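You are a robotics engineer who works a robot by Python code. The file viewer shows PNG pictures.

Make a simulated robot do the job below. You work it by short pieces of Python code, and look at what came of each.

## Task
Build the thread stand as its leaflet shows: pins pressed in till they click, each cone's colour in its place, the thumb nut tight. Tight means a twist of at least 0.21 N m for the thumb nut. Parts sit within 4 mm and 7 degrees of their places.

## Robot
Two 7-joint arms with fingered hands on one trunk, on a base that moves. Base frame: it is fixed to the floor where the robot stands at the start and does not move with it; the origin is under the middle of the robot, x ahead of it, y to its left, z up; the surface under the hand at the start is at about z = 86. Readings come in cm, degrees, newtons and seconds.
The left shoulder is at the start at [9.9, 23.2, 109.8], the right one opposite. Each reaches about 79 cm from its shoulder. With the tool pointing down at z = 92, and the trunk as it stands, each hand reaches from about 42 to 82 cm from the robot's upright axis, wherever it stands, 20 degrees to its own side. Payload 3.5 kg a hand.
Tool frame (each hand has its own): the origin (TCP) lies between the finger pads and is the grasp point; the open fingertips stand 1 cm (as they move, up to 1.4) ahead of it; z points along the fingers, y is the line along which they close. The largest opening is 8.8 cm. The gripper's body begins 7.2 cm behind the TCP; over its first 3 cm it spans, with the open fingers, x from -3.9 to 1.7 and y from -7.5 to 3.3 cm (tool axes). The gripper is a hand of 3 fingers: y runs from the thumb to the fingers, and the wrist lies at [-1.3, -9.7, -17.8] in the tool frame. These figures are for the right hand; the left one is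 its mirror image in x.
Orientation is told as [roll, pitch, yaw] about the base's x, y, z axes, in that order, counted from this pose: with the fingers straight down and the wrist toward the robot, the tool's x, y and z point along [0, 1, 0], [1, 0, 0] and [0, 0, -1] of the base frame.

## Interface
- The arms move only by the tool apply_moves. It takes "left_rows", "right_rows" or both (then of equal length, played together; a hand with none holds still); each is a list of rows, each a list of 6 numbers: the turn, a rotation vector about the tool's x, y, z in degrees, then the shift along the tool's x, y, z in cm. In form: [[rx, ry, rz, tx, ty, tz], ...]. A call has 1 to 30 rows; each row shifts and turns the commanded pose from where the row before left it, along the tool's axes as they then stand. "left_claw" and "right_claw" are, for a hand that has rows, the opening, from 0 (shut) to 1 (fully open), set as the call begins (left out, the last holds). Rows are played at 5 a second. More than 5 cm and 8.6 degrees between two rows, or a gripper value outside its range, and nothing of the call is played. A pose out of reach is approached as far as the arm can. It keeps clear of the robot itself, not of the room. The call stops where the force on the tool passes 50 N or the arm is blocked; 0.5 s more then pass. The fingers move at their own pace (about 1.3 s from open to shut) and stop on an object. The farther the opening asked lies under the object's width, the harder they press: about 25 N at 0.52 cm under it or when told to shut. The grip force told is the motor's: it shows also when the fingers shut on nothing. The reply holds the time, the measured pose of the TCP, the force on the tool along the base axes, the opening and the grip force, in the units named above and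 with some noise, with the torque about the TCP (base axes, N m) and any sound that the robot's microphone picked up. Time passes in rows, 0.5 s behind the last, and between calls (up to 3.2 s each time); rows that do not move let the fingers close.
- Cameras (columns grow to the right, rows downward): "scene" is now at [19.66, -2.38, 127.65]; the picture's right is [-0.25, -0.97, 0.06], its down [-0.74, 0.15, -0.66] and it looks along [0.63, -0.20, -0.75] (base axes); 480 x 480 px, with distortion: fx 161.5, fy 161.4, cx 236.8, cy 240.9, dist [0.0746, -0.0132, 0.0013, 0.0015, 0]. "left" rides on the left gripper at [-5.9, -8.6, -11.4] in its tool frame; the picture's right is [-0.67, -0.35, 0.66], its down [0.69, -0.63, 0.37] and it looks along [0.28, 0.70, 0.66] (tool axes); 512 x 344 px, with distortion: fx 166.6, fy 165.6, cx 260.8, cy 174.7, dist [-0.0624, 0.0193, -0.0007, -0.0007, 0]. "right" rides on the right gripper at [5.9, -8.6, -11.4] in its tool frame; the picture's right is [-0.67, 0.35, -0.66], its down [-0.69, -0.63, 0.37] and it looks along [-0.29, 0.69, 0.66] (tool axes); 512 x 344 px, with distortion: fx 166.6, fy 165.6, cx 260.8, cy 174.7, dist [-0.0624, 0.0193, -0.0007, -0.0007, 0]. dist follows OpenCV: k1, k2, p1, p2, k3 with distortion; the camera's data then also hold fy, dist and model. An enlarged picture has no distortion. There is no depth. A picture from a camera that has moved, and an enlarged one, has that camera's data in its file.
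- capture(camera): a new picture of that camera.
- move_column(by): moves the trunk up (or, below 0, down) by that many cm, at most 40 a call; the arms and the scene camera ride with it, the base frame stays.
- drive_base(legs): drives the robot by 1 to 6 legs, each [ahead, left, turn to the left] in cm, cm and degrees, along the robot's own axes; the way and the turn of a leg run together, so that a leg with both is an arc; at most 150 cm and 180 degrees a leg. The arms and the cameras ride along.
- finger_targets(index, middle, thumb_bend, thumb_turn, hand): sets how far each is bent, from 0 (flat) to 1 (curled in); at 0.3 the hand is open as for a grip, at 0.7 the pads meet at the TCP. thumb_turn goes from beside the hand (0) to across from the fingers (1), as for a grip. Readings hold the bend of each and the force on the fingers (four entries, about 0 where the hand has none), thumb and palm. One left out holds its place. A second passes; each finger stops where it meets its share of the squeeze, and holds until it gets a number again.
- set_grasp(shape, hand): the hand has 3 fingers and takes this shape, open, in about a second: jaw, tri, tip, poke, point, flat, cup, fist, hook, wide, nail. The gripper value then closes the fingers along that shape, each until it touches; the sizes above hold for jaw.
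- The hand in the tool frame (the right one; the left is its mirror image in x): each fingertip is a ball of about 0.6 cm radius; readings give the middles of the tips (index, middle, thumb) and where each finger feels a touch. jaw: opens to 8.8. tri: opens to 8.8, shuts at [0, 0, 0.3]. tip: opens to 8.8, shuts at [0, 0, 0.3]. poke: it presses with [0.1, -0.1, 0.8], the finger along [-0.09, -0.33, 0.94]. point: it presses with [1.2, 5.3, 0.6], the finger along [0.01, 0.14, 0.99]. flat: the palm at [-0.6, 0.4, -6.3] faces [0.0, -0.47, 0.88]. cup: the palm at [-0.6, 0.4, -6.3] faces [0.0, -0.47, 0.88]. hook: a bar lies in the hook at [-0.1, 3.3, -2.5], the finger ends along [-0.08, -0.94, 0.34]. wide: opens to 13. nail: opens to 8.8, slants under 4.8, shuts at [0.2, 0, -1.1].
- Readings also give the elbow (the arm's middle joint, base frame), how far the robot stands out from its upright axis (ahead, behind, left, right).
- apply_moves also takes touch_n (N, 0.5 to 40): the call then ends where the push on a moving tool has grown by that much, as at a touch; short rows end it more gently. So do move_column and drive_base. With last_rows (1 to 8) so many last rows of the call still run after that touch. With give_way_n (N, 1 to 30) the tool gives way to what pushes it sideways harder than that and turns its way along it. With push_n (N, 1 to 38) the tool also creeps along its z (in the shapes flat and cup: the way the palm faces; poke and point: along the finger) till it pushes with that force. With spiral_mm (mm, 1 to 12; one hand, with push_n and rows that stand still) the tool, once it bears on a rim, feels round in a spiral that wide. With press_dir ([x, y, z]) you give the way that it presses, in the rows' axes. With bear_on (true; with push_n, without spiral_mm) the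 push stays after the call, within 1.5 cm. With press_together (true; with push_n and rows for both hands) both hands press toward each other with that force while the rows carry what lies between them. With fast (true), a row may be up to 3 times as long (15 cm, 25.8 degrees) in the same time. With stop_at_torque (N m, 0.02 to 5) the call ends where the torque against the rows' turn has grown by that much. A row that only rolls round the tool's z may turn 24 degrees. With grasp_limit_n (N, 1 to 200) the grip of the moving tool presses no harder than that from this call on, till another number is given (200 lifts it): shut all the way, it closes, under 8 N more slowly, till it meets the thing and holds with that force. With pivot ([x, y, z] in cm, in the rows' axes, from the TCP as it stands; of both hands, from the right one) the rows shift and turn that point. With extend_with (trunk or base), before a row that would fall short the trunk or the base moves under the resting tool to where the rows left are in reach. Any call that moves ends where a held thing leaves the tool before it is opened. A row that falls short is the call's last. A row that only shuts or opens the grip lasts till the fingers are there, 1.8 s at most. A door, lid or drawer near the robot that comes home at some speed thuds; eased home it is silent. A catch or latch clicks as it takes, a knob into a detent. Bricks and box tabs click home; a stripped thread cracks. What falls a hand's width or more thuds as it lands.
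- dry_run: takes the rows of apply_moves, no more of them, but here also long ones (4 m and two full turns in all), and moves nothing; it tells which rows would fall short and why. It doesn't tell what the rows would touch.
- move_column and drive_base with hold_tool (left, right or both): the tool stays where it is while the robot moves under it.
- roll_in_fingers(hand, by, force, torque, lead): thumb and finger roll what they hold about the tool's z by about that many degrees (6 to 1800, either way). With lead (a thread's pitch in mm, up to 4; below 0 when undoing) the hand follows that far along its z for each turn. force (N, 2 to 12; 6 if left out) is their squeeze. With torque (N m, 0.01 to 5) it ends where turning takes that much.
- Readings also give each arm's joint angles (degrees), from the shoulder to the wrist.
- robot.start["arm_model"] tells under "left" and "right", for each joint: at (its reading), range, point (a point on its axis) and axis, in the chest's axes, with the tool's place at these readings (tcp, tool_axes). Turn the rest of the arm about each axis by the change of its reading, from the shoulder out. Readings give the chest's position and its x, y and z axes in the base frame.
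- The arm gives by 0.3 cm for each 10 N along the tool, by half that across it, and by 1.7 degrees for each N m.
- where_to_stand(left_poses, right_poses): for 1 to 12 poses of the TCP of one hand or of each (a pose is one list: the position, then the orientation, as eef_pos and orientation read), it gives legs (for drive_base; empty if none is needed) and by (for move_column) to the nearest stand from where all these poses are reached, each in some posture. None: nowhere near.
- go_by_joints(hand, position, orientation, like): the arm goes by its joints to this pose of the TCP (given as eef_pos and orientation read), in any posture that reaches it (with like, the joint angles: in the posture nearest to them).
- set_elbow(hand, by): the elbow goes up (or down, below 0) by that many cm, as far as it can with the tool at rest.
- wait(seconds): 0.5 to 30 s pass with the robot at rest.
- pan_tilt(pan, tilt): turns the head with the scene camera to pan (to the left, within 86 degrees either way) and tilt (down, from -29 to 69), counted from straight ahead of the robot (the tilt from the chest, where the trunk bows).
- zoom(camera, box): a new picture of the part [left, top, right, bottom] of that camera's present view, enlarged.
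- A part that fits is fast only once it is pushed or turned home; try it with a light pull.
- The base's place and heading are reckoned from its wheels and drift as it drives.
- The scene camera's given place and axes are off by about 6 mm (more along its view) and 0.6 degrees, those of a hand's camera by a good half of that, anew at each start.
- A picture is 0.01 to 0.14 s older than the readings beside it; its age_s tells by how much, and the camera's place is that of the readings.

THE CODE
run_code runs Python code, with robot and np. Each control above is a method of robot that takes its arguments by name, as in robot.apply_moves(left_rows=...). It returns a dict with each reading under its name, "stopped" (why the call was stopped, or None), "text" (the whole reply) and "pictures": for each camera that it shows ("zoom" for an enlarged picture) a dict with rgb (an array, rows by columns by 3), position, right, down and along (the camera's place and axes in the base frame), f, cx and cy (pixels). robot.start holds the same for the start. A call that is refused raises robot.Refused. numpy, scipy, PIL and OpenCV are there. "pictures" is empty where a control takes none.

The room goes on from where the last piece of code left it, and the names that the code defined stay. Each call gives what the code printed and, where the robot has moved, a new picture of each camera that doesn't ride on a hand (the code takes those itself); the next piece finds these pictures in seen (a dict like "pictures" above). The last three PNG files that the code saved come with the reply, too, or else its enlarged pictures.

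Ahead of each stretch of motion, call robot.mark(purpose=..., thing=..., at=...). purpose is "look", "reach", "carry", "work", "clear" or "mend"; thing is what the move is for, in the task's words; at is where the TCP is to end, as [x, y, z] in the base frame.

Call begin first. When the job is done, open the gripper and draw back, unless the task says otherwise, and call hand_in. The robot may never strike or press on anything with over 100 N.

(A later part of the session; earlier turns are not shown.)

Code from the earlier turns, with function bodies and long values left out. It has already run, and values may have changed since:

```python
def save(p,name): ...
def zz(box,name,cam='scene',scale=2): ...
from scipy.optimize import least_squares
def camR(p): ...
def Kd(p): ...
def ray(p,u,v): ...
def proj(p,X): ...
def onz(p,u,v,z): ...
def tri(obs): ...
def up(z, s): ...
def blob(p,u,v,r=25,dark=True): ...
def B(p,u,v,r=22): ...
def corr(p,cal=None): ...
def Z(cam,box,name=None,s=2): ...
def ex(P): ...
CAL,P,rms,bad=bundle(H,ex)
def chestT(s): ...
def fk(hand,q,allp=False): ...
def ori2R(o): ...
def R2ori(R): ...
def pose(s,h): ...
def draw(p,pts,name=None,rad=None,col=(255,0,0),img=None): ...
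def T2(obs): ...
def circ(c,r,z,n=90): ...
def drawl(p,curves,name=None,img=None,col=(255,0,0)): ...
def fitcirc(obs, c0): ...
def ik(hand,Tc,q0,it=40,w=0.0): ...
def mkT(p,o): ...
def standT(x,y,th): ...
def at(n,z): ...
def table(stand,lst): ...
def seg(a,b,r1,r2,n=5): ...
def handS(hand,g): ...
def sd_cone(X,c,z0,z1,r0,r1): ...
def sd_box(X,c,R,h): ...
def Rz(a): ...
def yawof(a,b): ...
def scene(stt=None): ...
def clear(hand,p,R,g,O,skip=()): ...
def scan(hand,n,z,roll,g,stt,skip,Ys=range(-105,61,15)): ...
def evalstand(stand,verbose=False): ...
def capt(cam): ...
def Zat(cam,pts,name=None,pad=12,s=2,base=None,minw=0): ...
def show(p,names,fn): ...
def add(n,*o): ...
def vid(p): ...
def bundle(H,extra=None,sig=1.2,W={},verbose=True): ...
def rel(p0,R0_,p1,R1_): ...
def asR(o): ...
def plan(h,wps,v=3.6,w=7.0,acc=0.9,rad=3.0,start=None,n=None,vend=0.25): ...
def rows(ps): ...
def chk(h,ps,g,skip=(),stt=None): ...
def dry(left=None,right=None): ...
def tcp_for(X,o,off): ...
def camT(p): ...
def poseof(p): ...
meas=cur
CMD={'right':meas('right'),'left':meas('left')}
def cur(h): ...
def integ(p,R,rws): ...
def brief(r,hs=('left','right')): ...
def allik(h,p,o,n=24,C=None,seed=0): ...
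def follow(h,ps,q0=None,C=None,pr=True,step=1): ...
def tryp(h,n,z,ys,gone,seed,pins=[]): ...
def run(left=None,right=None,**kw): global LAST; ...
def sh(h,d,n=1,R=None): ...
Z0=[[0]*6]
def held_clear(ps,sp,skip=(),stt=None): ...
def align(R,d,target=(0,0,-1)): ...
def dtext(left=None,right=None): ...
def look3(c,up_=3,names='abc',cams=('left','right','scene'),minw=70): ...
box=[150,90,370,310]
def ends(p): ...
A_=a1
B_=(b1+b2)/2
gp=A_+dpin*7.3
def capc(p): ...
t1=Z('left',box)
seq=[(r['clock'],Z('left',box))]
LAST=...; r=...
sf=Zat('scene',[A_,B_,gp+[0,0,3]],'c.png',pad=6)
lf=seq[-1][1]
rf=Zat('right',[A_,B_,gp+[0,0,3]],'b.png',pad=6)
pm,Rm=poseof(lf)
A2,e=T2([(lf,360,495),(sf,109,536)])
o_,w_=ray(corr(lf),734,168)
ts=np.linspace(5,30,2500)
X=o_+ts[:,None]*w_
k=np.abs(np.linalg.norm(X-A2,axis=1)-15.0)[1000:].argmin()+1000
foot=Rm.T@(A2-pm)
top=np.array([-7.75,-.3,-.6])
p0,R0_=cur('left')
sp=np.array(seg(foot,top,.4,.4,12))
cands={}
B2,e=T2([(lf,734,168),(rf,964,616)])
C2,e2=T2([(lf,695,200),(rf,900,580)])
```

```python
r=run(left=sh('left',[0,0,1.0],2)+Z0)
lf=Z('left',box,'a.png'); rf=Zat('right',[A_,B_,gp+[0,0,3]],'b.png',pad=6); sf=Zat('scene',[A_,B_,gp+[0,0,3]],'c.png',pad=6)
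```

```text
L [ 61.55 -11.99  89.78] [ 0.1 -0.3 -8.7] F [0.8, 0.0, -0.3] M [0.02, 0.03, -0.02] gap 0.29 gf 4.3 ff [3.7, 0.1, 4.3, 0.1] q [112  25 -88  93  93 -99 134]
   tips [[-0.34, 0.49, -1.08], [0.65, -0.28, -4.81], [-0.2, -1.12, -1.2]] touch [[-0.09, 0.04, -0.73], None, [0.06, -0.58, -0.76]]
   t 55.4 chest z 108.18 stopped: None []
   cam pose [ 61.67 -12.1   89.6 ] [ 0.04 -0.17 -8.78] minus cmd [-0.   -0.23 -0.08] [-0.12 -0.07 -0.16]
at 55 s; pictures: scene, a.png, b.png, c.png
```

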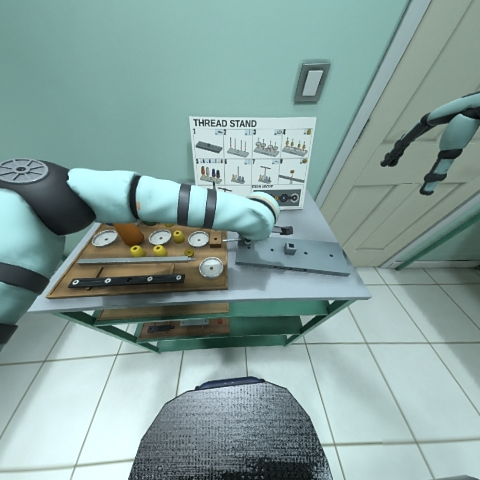

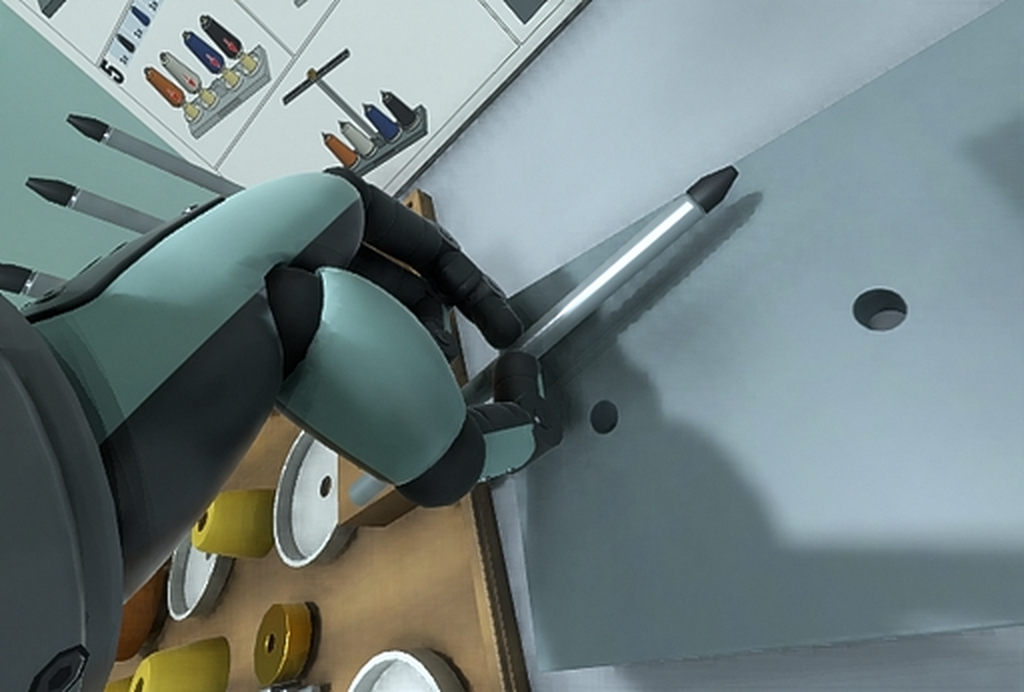

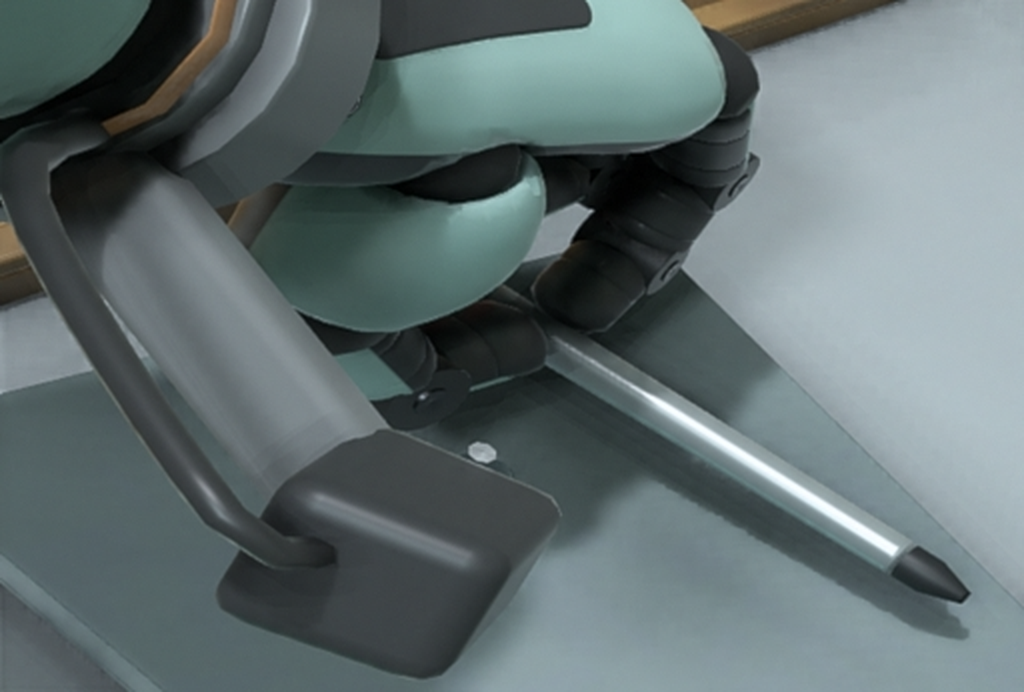

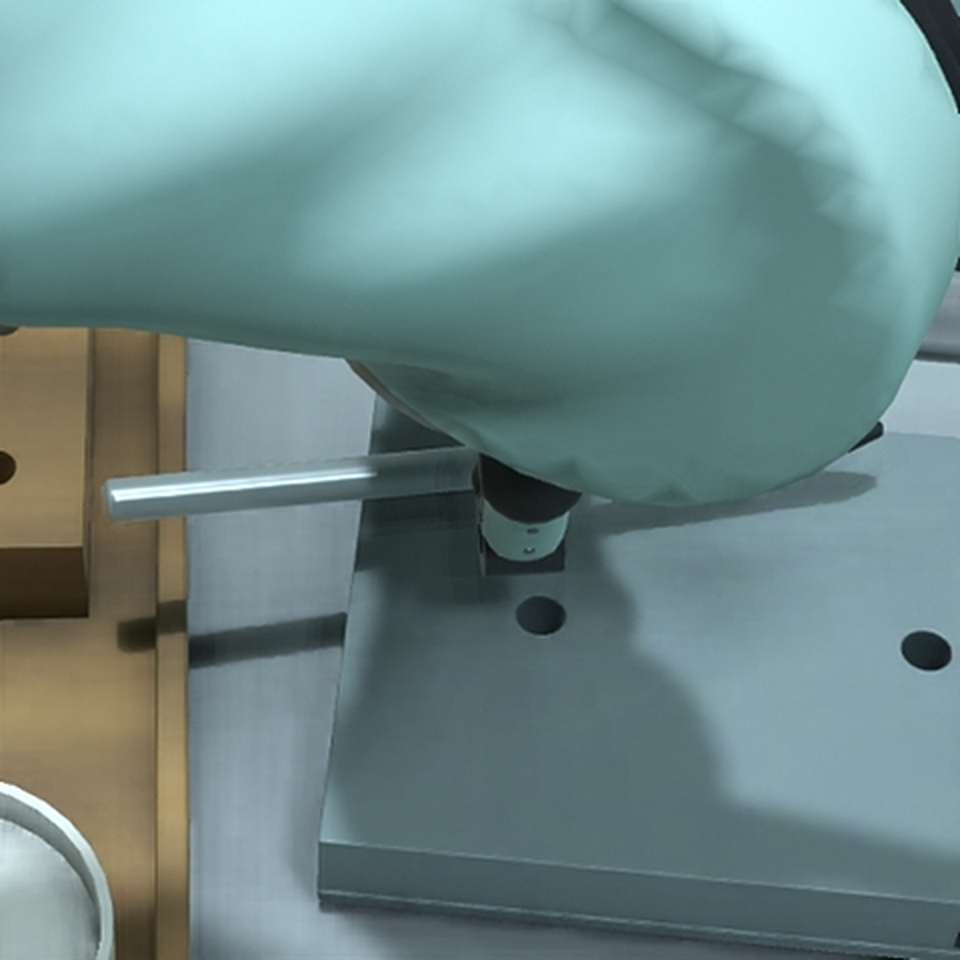

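```python
foot=np.array([6.98,-0.41,-1.25]); top=np.array([-7.95,-0.05,0.1])
CMD['left']=meas('left'); p0,R0_=cur('left'); sp=np.array(seg(foot,top,.4,.4,12))
Rh=align(ori2R([-90,0,24]),foot-top); hov=tcp_for(P['h1']+[0,0,1.0],Rh,foot)
pl=plan('left',[(p0+[-1,0,4],[-14,0,-12],2.5),(np.r_[hov[:2]+[.5,0],97.2],[-66,0,-8],3),(hov+[0,0,.8],Rh,.8),(hov,Rh)],v=2.2,w=5.5,acc=.5)
pl2=pl+[(hov-[0,0,3.2],Rh)]
t=dtext(left=pl2); print(len(pl),R2ori(Rh),min(held_clear(pl,sp)[1:-1]),chk('left',pl2,1),t)
if 'every row' in t and len(pl)<=29:
    robot.mark(purpose='carry',thing='pin',at=list(hov))
    r=run(left=rows(pl)+Z0*2)
    la,ra,sa=look3(P['h1'],5)
```

```text
25 [-95.17  -1.38  24.06] (1.0, 'plate', 23) ((0.1, 'rimR', 58), 25) every row is in reach
L [ 59.53 -12.72  96.33] [-95.   -1.6  23.8] F [0.39, 0.59, -0.44] M [-0.03, -0.01, -0.01] gap 0.0 gf 5.5 ff [3.5, 0.0, 3.6, 0.0] q [ 37   6 -48 114 -31 -69 166]
   tips [[-0.38, 0.4, -1.03], [0.74, -0.28, -4.82], [-0.14, -1.01, -1.2]] touch [[-0.31, 0.11, -0.86], None, [-0.25, -0.57, -0.62]]
   t 60.7 chest z 108.25 stopped: None []
   cam pose [ 59.74 -12.71  96.33] [-94.97  -1.42  23.73] minus cmd [0.07 0.05 0.05] [ 0.2   0.04 -0.33]
at 61 s; pictures: scene, a.png, b.png, c.png
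```

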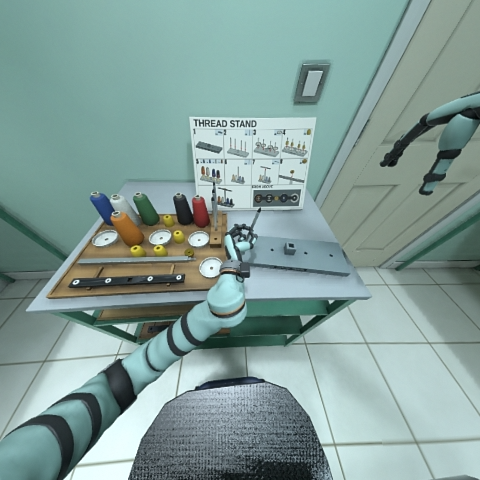

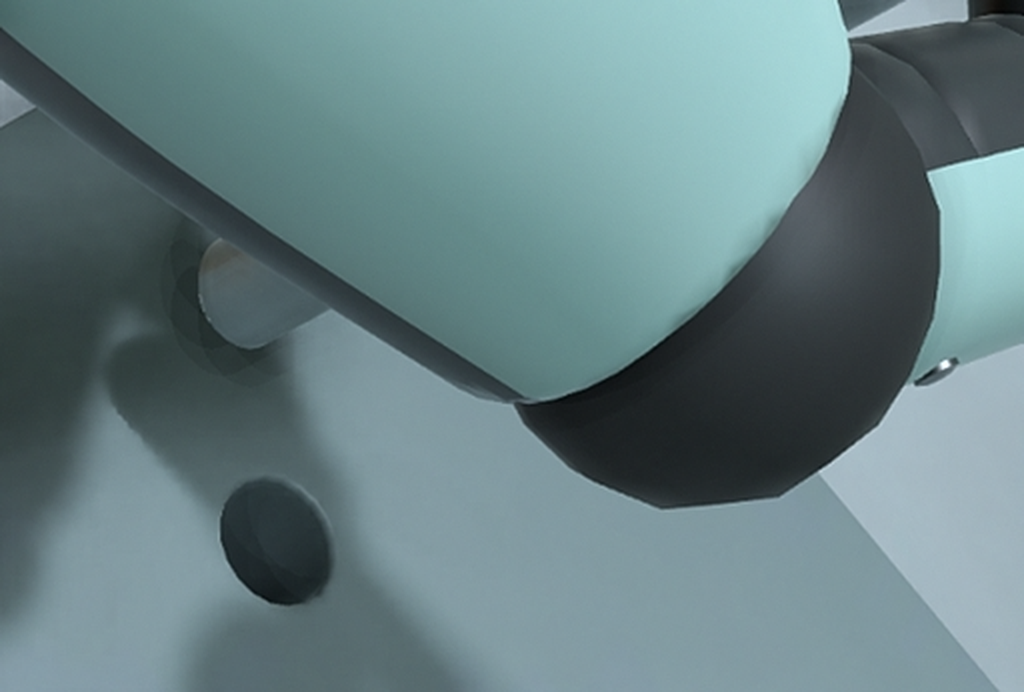

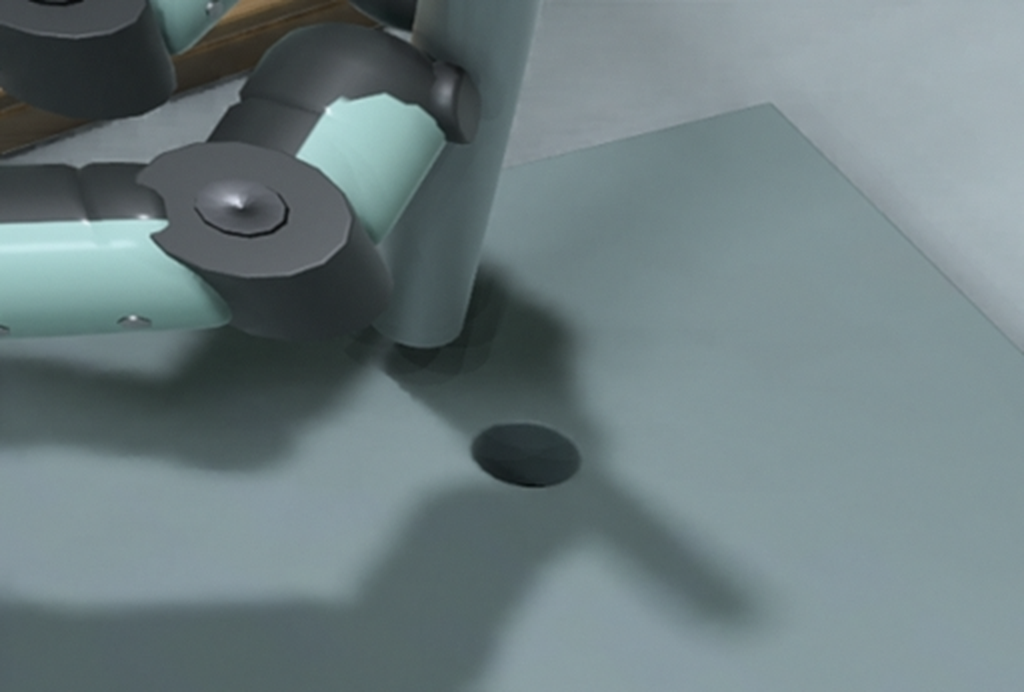

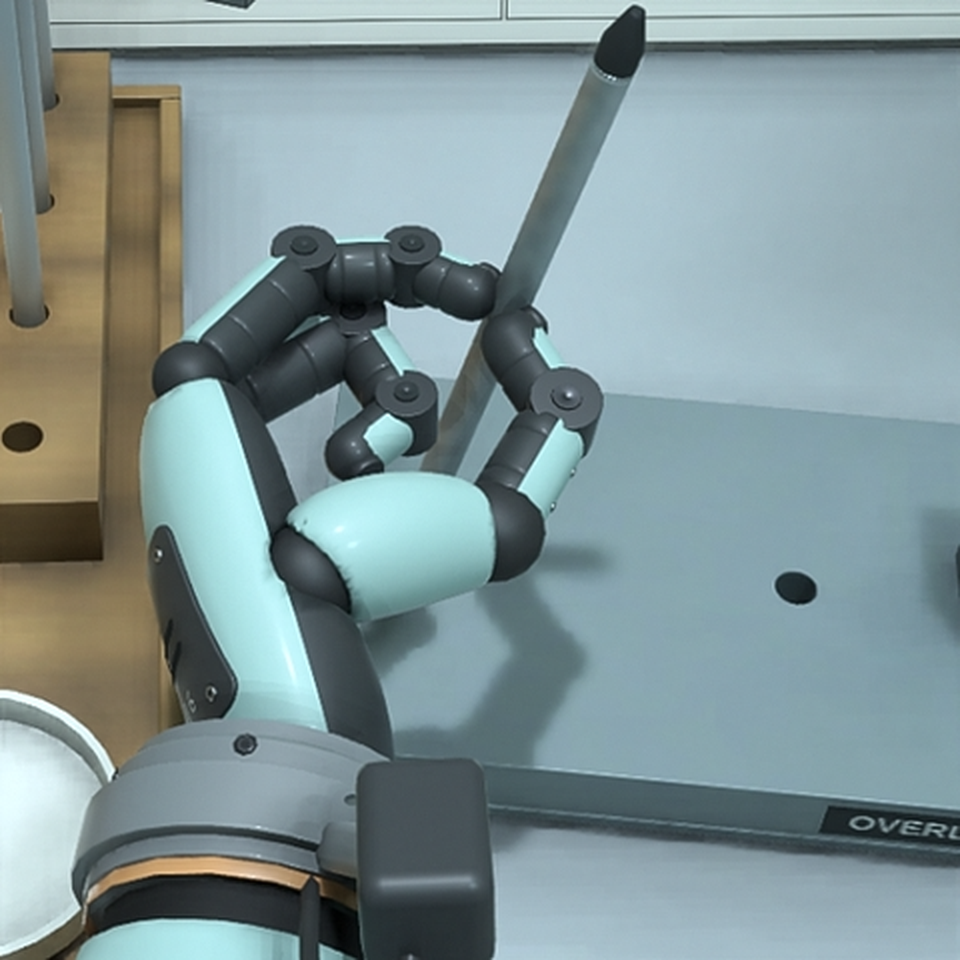

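```python
pm,Rm=meas('left')
pts=[P['h1'],pm+[0,-3,8],pm+[0,3,0]]
lb_=Zat('left',pts,'a.png',pad=10); rb_=Zat('right',pts,'b.png',pad=10); sb_=Zat('scene',pts,'c.png',pad=10)
F_,e=T2([(la,250,290),(ra,420,322)]); print(F_,e,Rm.T@(F_-pm),T2([(la,276,541),(ra,526,454)]),P['h1'],LAST['left_elbow'])
```

```text
[ 59.87 -11.04  89.31] [0.07, 0.07] [ 6.89  0.62 -2.08] (array([ 59.29, -12.32,  88.18]), [0.02, 0.02]) [ 59.19 -12.3   88.21] [39.79, 25.27, 80.46]
at 61 s; pictures: a.png, b.png, c.png
```

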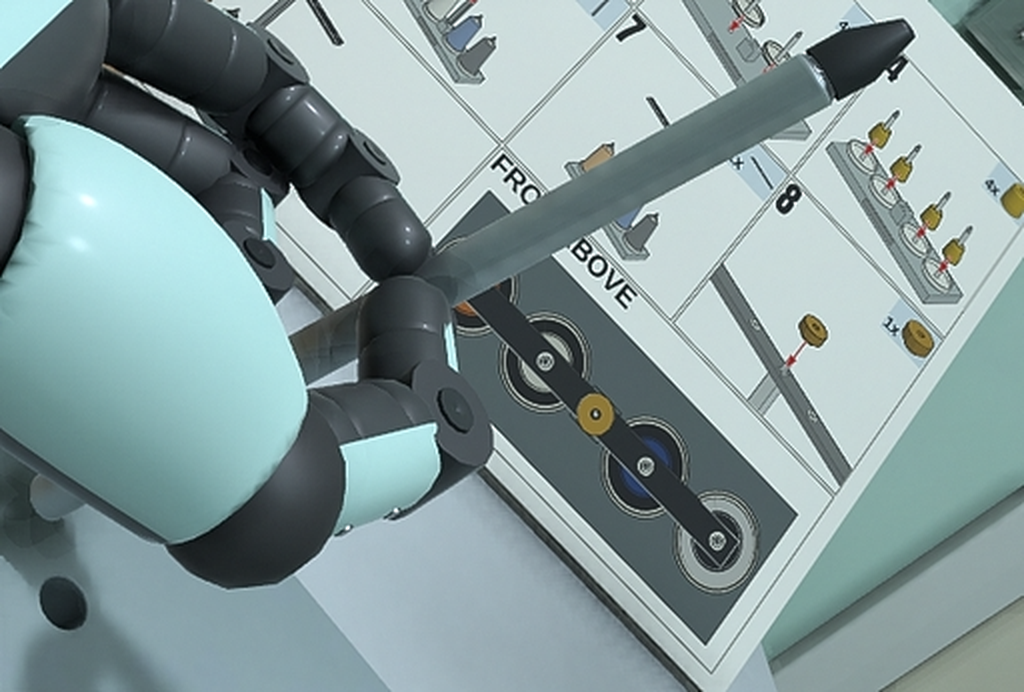

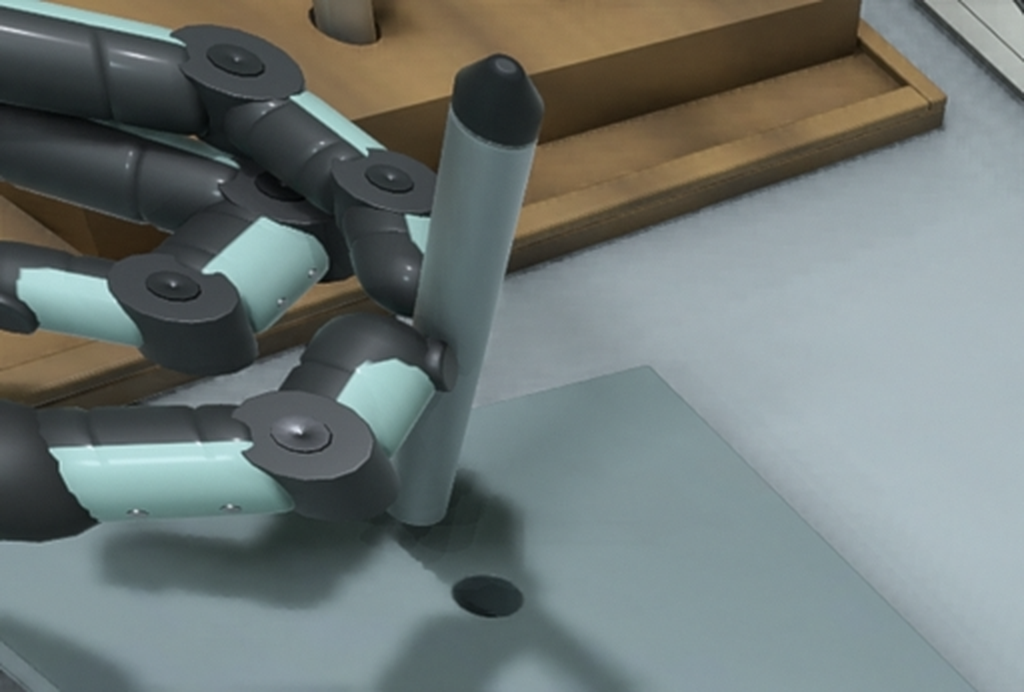

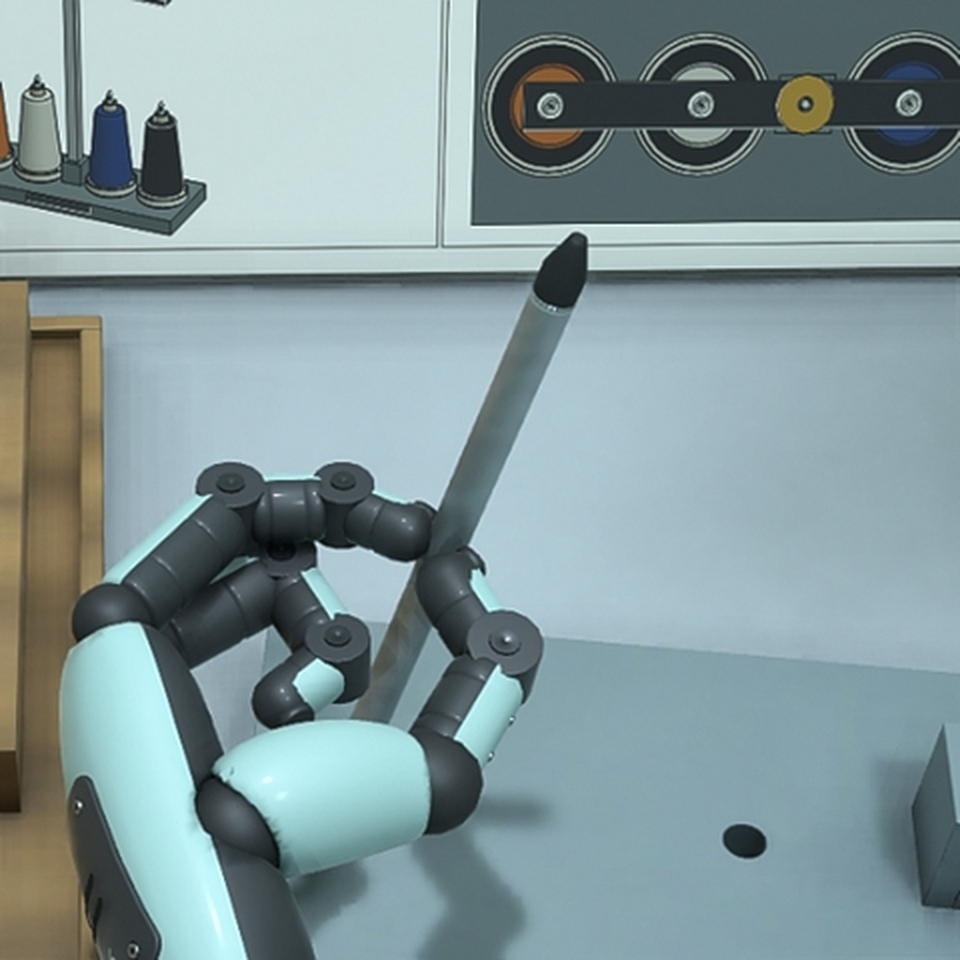

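```python
def rod(p,a,b,r=0.4):
    q=corr(p); a=np.array(a);b=np.array(b); d=(b-a)/np.linalg.norm(b-a); out=[]
    n=np.cross(d,(a+b)/2-q['position']); n/=np.linalg.norm(n); m=np.cross(d,n)
    t=np.linspace(0,2*np.pi,40)[:,None]
    return [np.linspace(a+n*r,b+n*r,5),np.linspace(a-n*r,b-n*r,5),a+d*0.1+r*(np.cos(t)*n+np.sin(t)*m),a+(r-.1)*(np.cos(t)*n+np.sin(t)*m)]
Tp,e=T2([(lb_,909,27),(rb_,502,65),(sb_,579,237)]); print(Tp,e,Rm.T@(Tp-pm),np.linalg.norm(Tp-F_))
def fitrod(obs,F0,T0,L=15.0,tops=(),foots=()):
    # obs: (pic,u,v) points on the silhouette edges
    rs=[ray(corr(p),u,v) for p,u,v in obs]; ts=[ray(corr(p),u,v) for p,u,v in tops]; fs=[ray(corr(p),u,v) for p,u,v in foots]
    def f(x):
        F,T=x[:3],x[3:]; d=(T-F)/np.linalg.norm(T-F); r=[]
        for o,w in rs: n=np.cross(w,d); n/=np.linalg.norm(n); r.append(abs((o-F)@n)-0.4)
        for o,w in ts: r+=list(np.cross(T-o,w))
        for o,w in fs: r+=list(np.cross(F-o,w)*.3)
        r.append(np.linalg.norm(T-F)-L); return r
    s=least_squares(f,np.r_[F0,T0]); return s.x[:3],s.x[3:],np.round(s.fun,2)
F2,T2_,res=fitrod([(la,329,309),(ra,470,300),(ra,497,195),(ra,416,20),(ra,542,20),(lb_,300,332),(lb_,320,375),(lb_,480,222),(lb_,500,280),(sb_,356,716),(sb_,390,718),(sb_,445,505),(sb_,473,530)],F_,Tp,tops=[(lb_,909,27),(rb_,502,65),(sb_,579,237)],foots=[(la,250,290),(ra,420,322)])
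print(F2,T2_,res); d=(T2_-F2)/15; print('tilt',np.degrees(np.arccos(d[2])),d)
hl_=T2([(la,276,541),(ra,526,454)])[0]
drawl(la,rod(la,F2,T2_)+[circ(hl_,.45,hl_[2])],'a.png');drawl(ra,rod(ra,F2,T2_)+[circ(hl_,.45,hl_[2])],'b.png');_=drawl(sb_,rod(sb_,F2,T2_),'c.png')
```

```text
[ 58.42 -13.68 103.92] [0.03, 0.01, 0.03] [-7.56 -1.41  1.01] 14.918744728966018
[ 59.91 -11.01  89.23] [ 58.44 -13.67 103.92] [-0.05 -0.02  0.01 -0.02  0.04 -0.   -0.08  0.12 -0.06 -0.13 -0.01 -0.13 -0.01 -0.01 -0.01  0.01 -0.01  0.01 -0.   -0.01  0.03 -0.03 -0.01 -0.02
  0.   -0.01  0.02 -0.   -0.  ]
tilt 11.780638589497855 [-0.1  -0.18  0.98]
at 61 s; pictures: a.png, b.png, c.png
```

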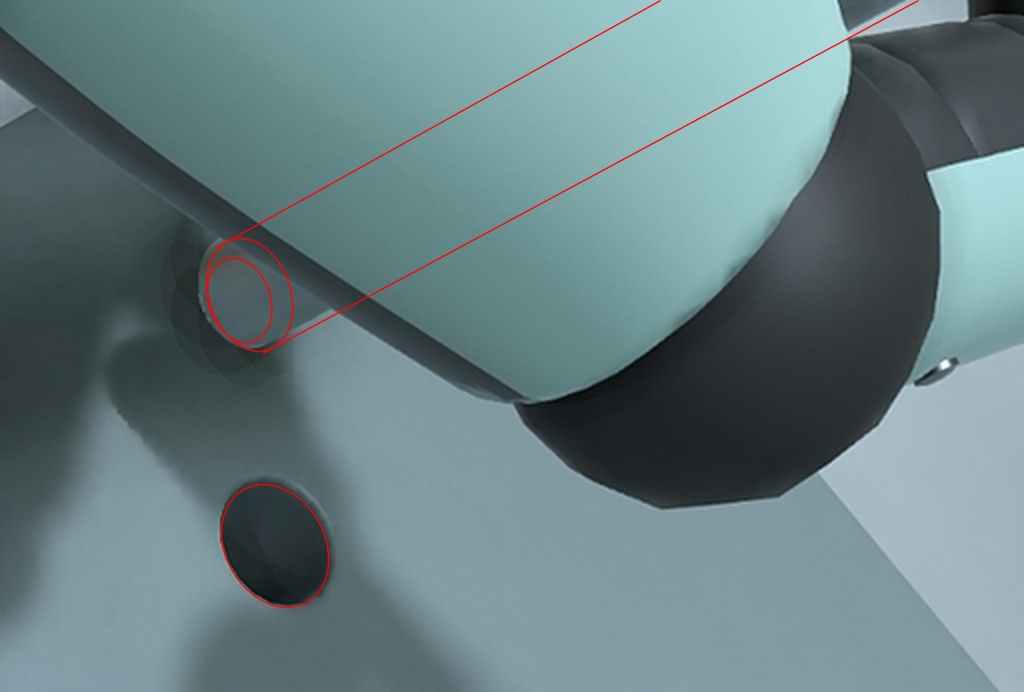

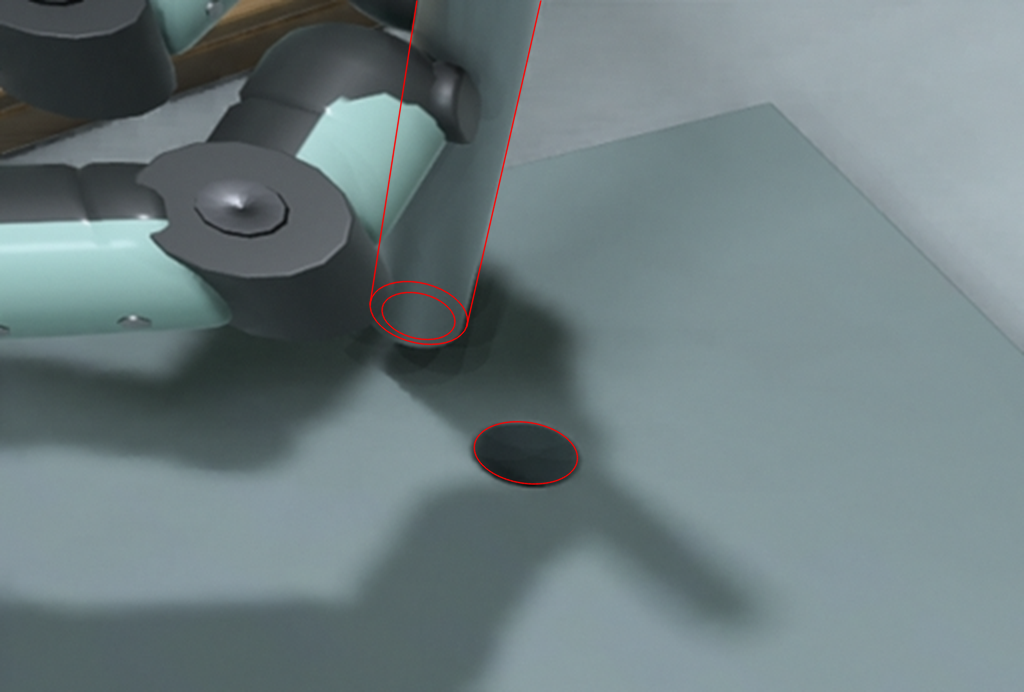

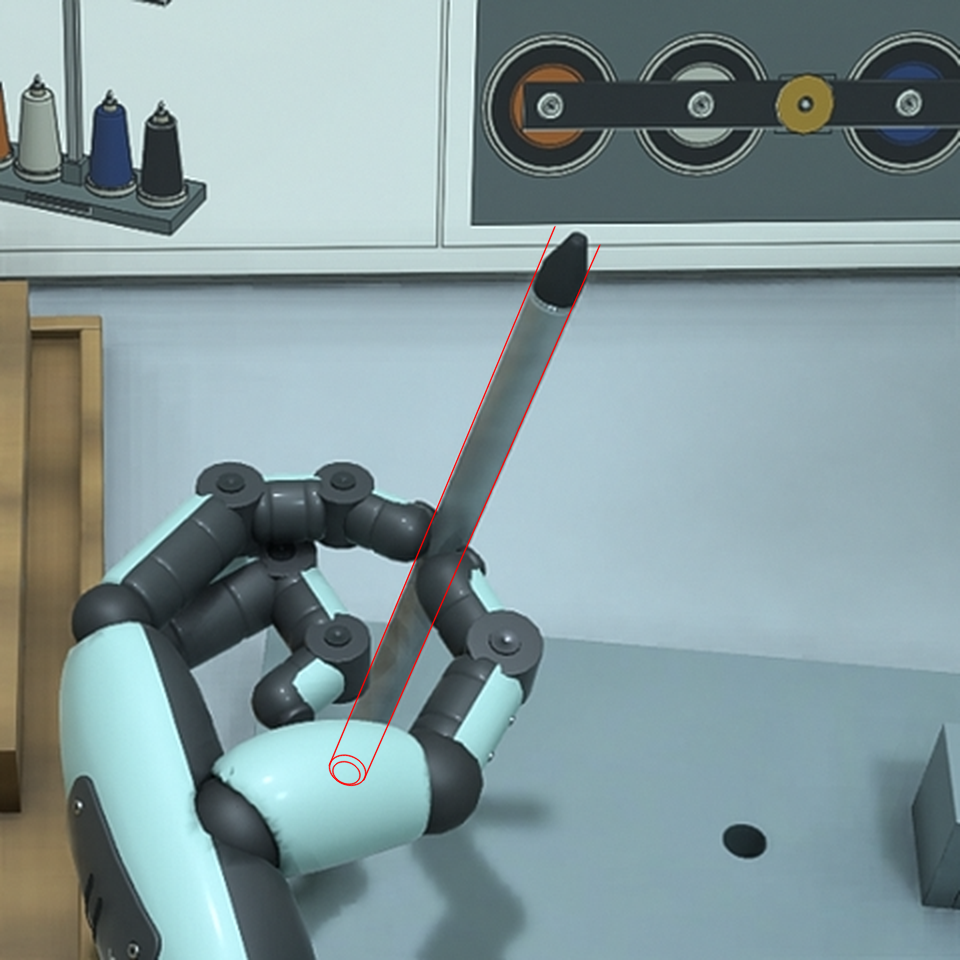

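```python
F2=F2+[-.01,-.01,-.02]
lean=np.r_[d[:2]/np.linalg.norm(d[:2]),0]
tgt=hl_+lean*0.04+d*0.3; dv=tgt-F2; print(dv)
p0,R0_=cur('left'); pm0,_=meas('left')
robot.mark(purpose='carry',thing='pin',at=list(p0+dv))
r=run(left=rows(plan('left',[(p0+dv,R0_)],v=.5,acc=.2,vend=.15))+Z0)
la,ra,sa=look3(P['h1'],5)
pm,Rm=poseof(la); print(pm-pm0)
F3=F2+pm-pm0; T3=T2_+pm-pm0
drawl(la,rod(la,F3,T3)+[circ(hl_,.46,hl_[2])],'a.png');drawl(ra,rod(ra,F3,T3)+[circ(hl_,.46,hl_[2])],'b.png');_=drawl(sa,rod(sa,F3,T3),'c.png')
```

```text
[-0.66 -1.39 -0.74]
L [ 58.95 -14.01  95.73] [-95.   -1.6  23.8] F [0.3, 0.1, -0.1] M [-0.02, -0.02, 0.02] gap 0.0 gf 4.9 ff [3.5, 0.0, 3.6, 0.1] q [ 37   4 -49 111 -34 -68 167]
   tips [[-0.38, 0.4, -1.03], [0.74, -0.28, -4.82], [-0.14, -1.01, -1.2]] touch [[-0.25, 0.06, -0.72], None, [-0.15, -0.54, -0.55]]
   t 62.0 chest z 108.25 stopped: None []
   cam pose [ 58.82 -14.05  95.56] [-94.95  -1.32  23.7 ] minus cmd [-0.18  0.11  0.02] [ 0.18  0.14 -0.36]
[-0.91 -1.34 -0.77]
at 62 s; pictures: scene, a.png, b.png, c.png
```

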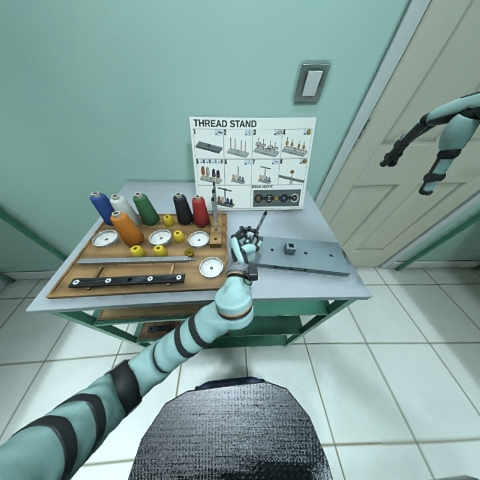

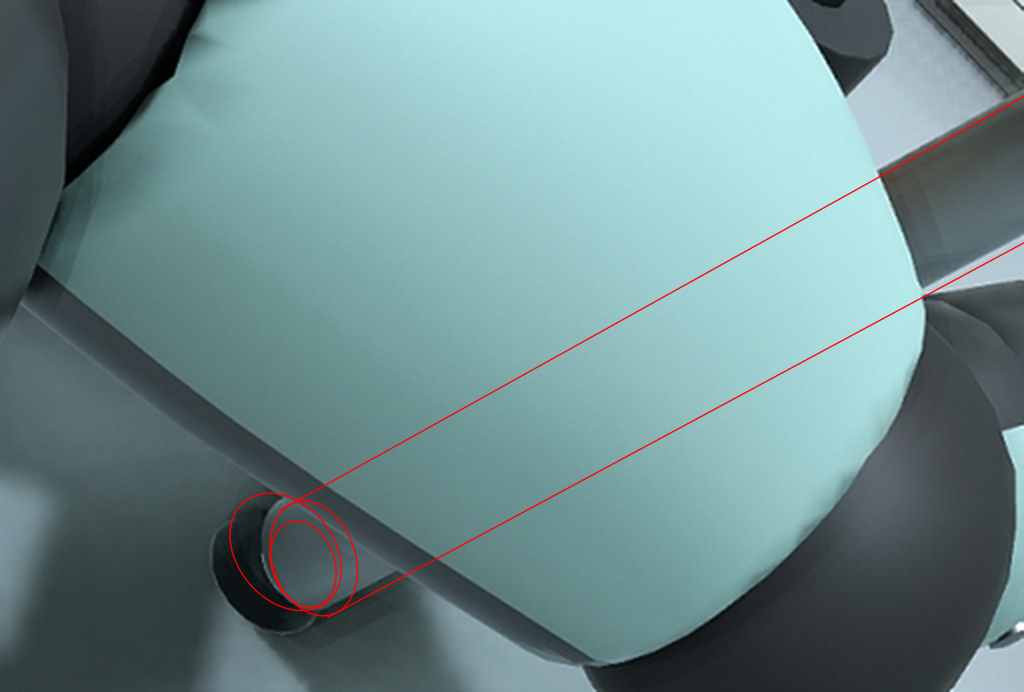

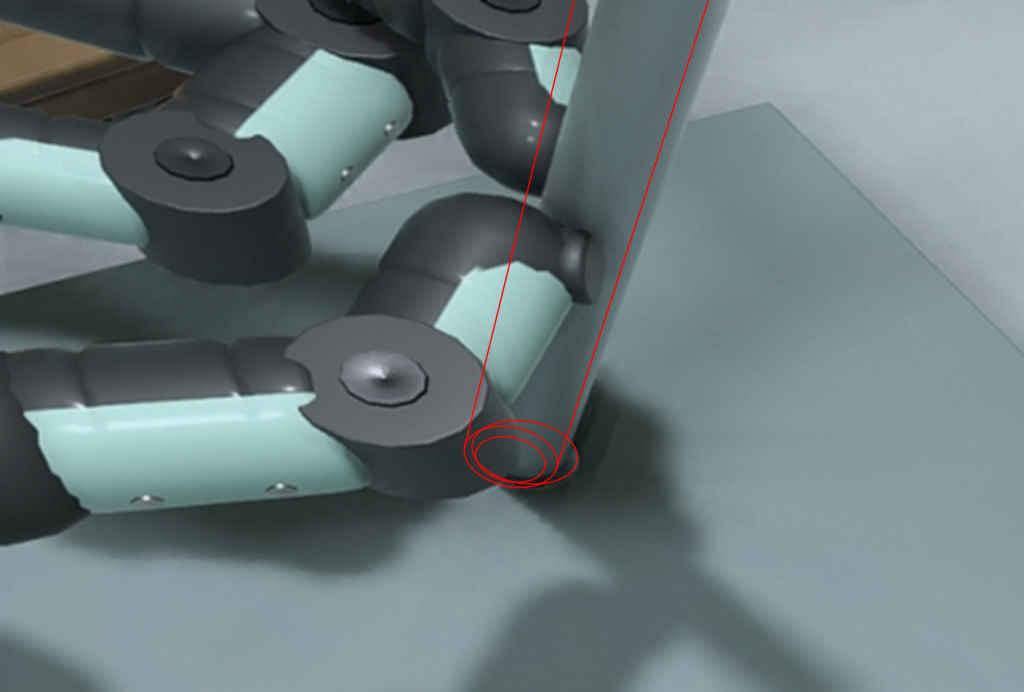

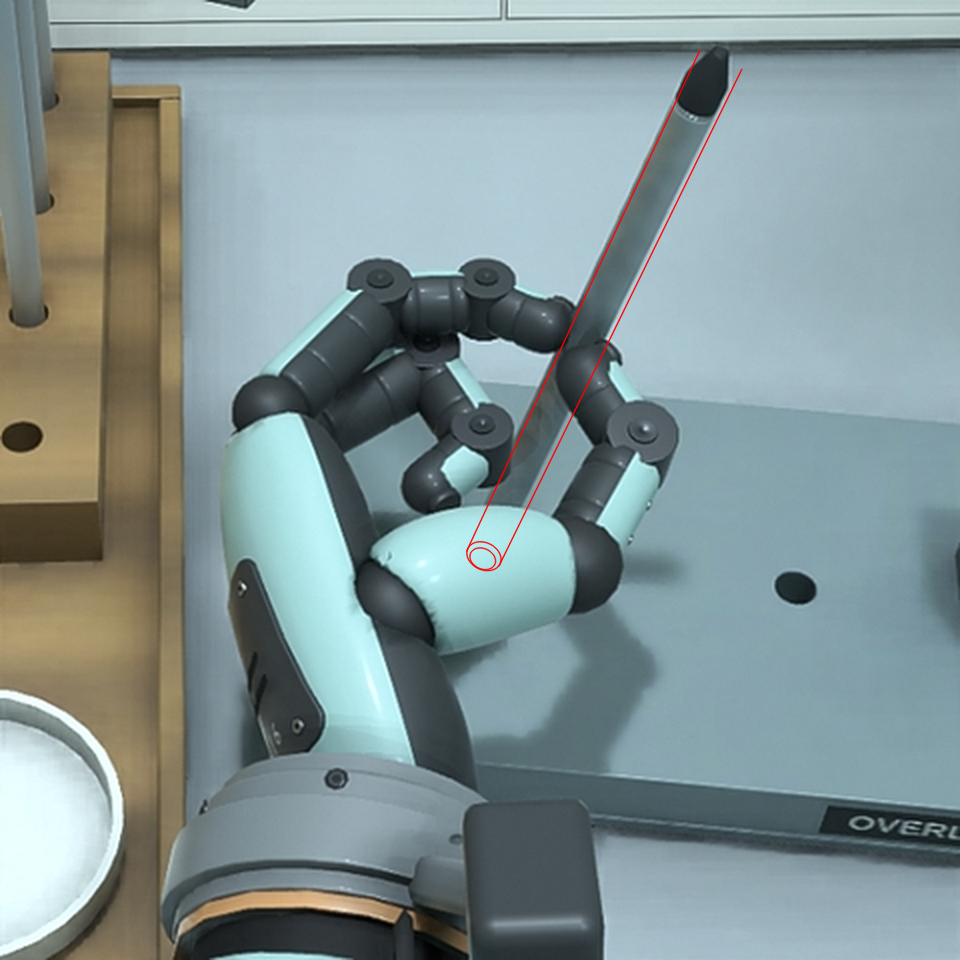

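```python
def anchor(p,X,u,v):
    # shift the camera across its line of sight so that X falls on (u,v)
    o,w=ray(corr(p),u,v); e=(X-o)-w*((X-o)@w); q=dict(p); q['position']=np.array(p['position'])+e; return q
la_=anchor(la,hl_,267,573); ra_=anchor(ra,hl_,526,454)
F3,T3,res=fitrod([(la_,396,572),(la_,880,170),(la_,921,288),(ra_,600,372),(ra_,724,10),(ra_,596,10),(ra_,548,185),(ra_,575,440)],F2+dv,T2_+dv,tops=[(sa,721,50)],foots=[(la_,301,560),(ra_,530,450)])
print(F3,T3,res,F2+dv)
for nm,F in (('fit',F3),('cmd',F2+dv)):
    dd=d; print(nm,'entry offset',F-dd*(F[2]-hl_[2])/dd[2]-hl_,'height',F[2]-hl_[2])
F3=F2+dv; T3=T2_+dv
drawl(la_,rod(la_,F3,T3)+[circ(hl_,.465,hl_[2])],'a.png');_=drawl(ra_,rod(ra_,F3,T3)+[circ(hl_,.465,hl_[2])],'b.png')
```

```text
[ 59.23 -12.37  88.52] [ 57.71 -15.09 103.19] [ 0.01  0.01 -0.02  0.   -0.02 -0.01 -0.01 -0.01 -0.01  0.   -0.01 -0.    0.01 -0.01 -0.02  0.01 -0.01  0.  ] [ 59.24 -12.41  88.47]
fit entry offset [-0.03  0.02  0.  ] height 0.33935245992609
cmd entry offset [-0.02 -0.03  0.  ] height 0.2936809308754533
at 62 s; pictures: a.png, b.png
```

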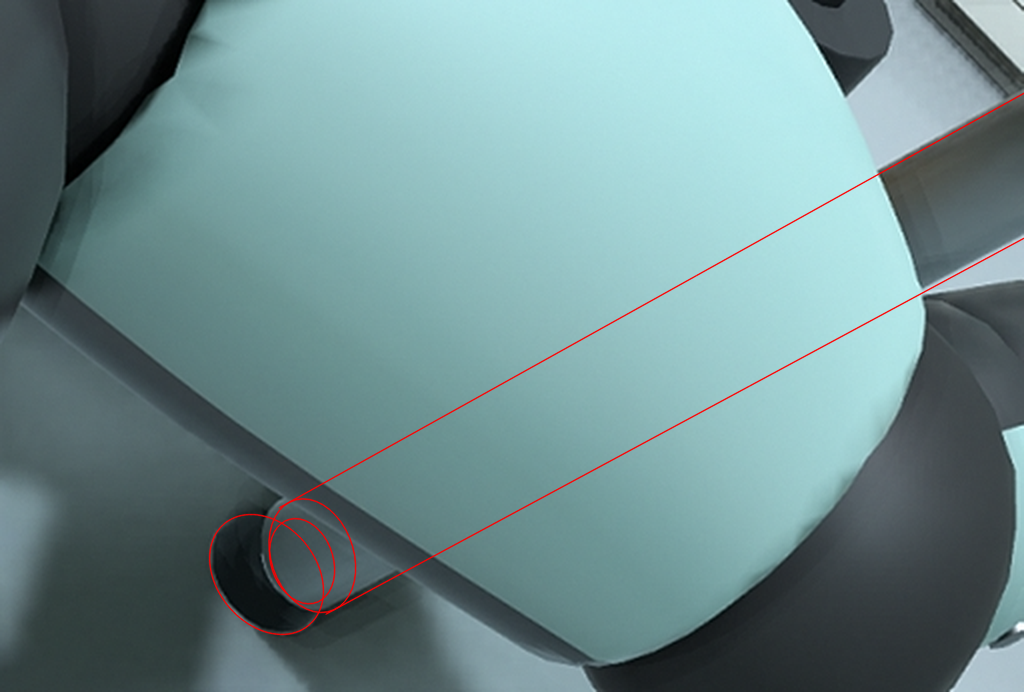

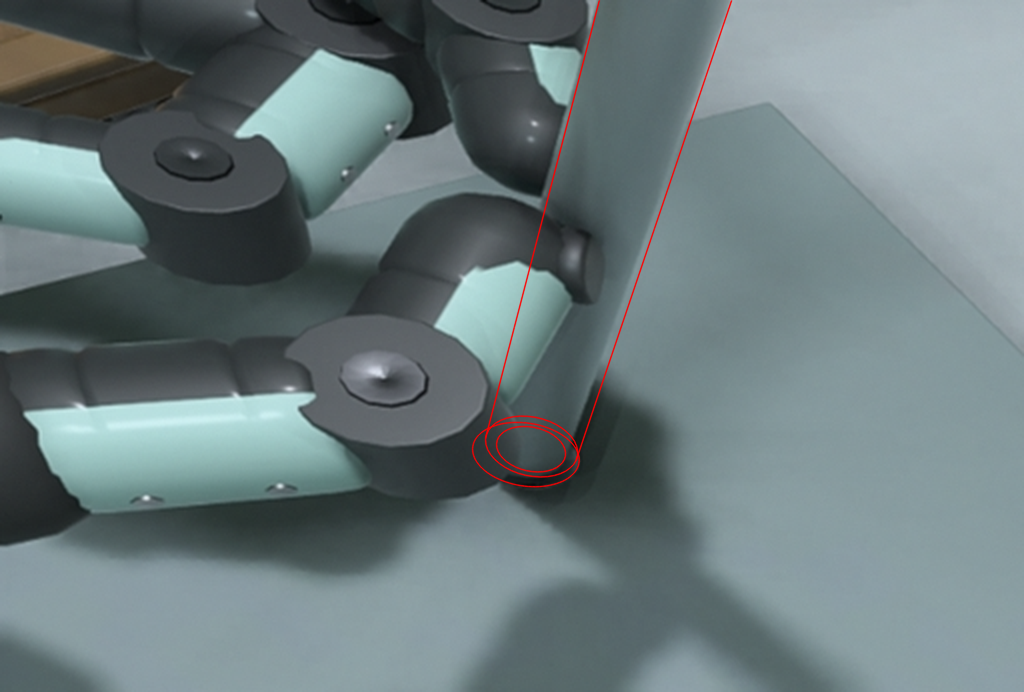

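```python
p0,R0_=cur('left'); Lg=7.05; G0=F3+d*Lg; th0=np.arccos(d[2])
def Gat(depth,f):
    dd=lean*np.sin(th0*f)+np.array([0,0,1.])*np.cos(th0*f); return hl_+dd*(Lg-depth)
wp=[(p0+Gat(0.42,1)-G0,R0_,.25),(p0+Gat(0.6,.5)-G0,R0_,.3),(p0+Gat(1.0,0.03)-G0,R0_)]
pl=plan('left',wp,v=.3,acc=.15,vend=.15); print(len(pl),[w[0]-p0 for w in wp],dtext(left=pl))
robot.mark(purpose='work',thing='pin',at=list(wp[-1][0]))
r=run(left=pl,touch_n=4)
la,ra,sa=look3(P['h1'],9)
```

```text
9 [array([ 0.09,  0.16, -0.7 ]), array([ 0.42,  0.76, -0.78]), array([ 0.72,  1.31, -1.15])] every row is in reach
L [ 59.62 -12.83  94.56] [-95.   -1.4  23.8] F [-0.1, 0.6, 1.1] M [-0.04, 0.02, 0.0] gap 0.07 gf 5.1 ff [5.2, 0.1, 5.1, 0.1] q [ 36   7 -49 112 -34 -67 169]
   tips [[-0.28, 0.39, -1.04], [0.74, -0.28, -4.82], [-0.37, -1.06, -1.22]] touch [[-0.08, -0.06, -0.8], None, [-0.11, -0.58, -0.64]]
   t 63.9 chest z 108.25 stopped: None []
   cam pose [ 59.7  -12.73  94.4 ] [-95.    -1.39  23.77] minus cmd [-0.03  0.13 -0.  ] [ 0.16  0.05 -0.29]
at 64 s; pictures: scene, a.png, b.png, c.png
```

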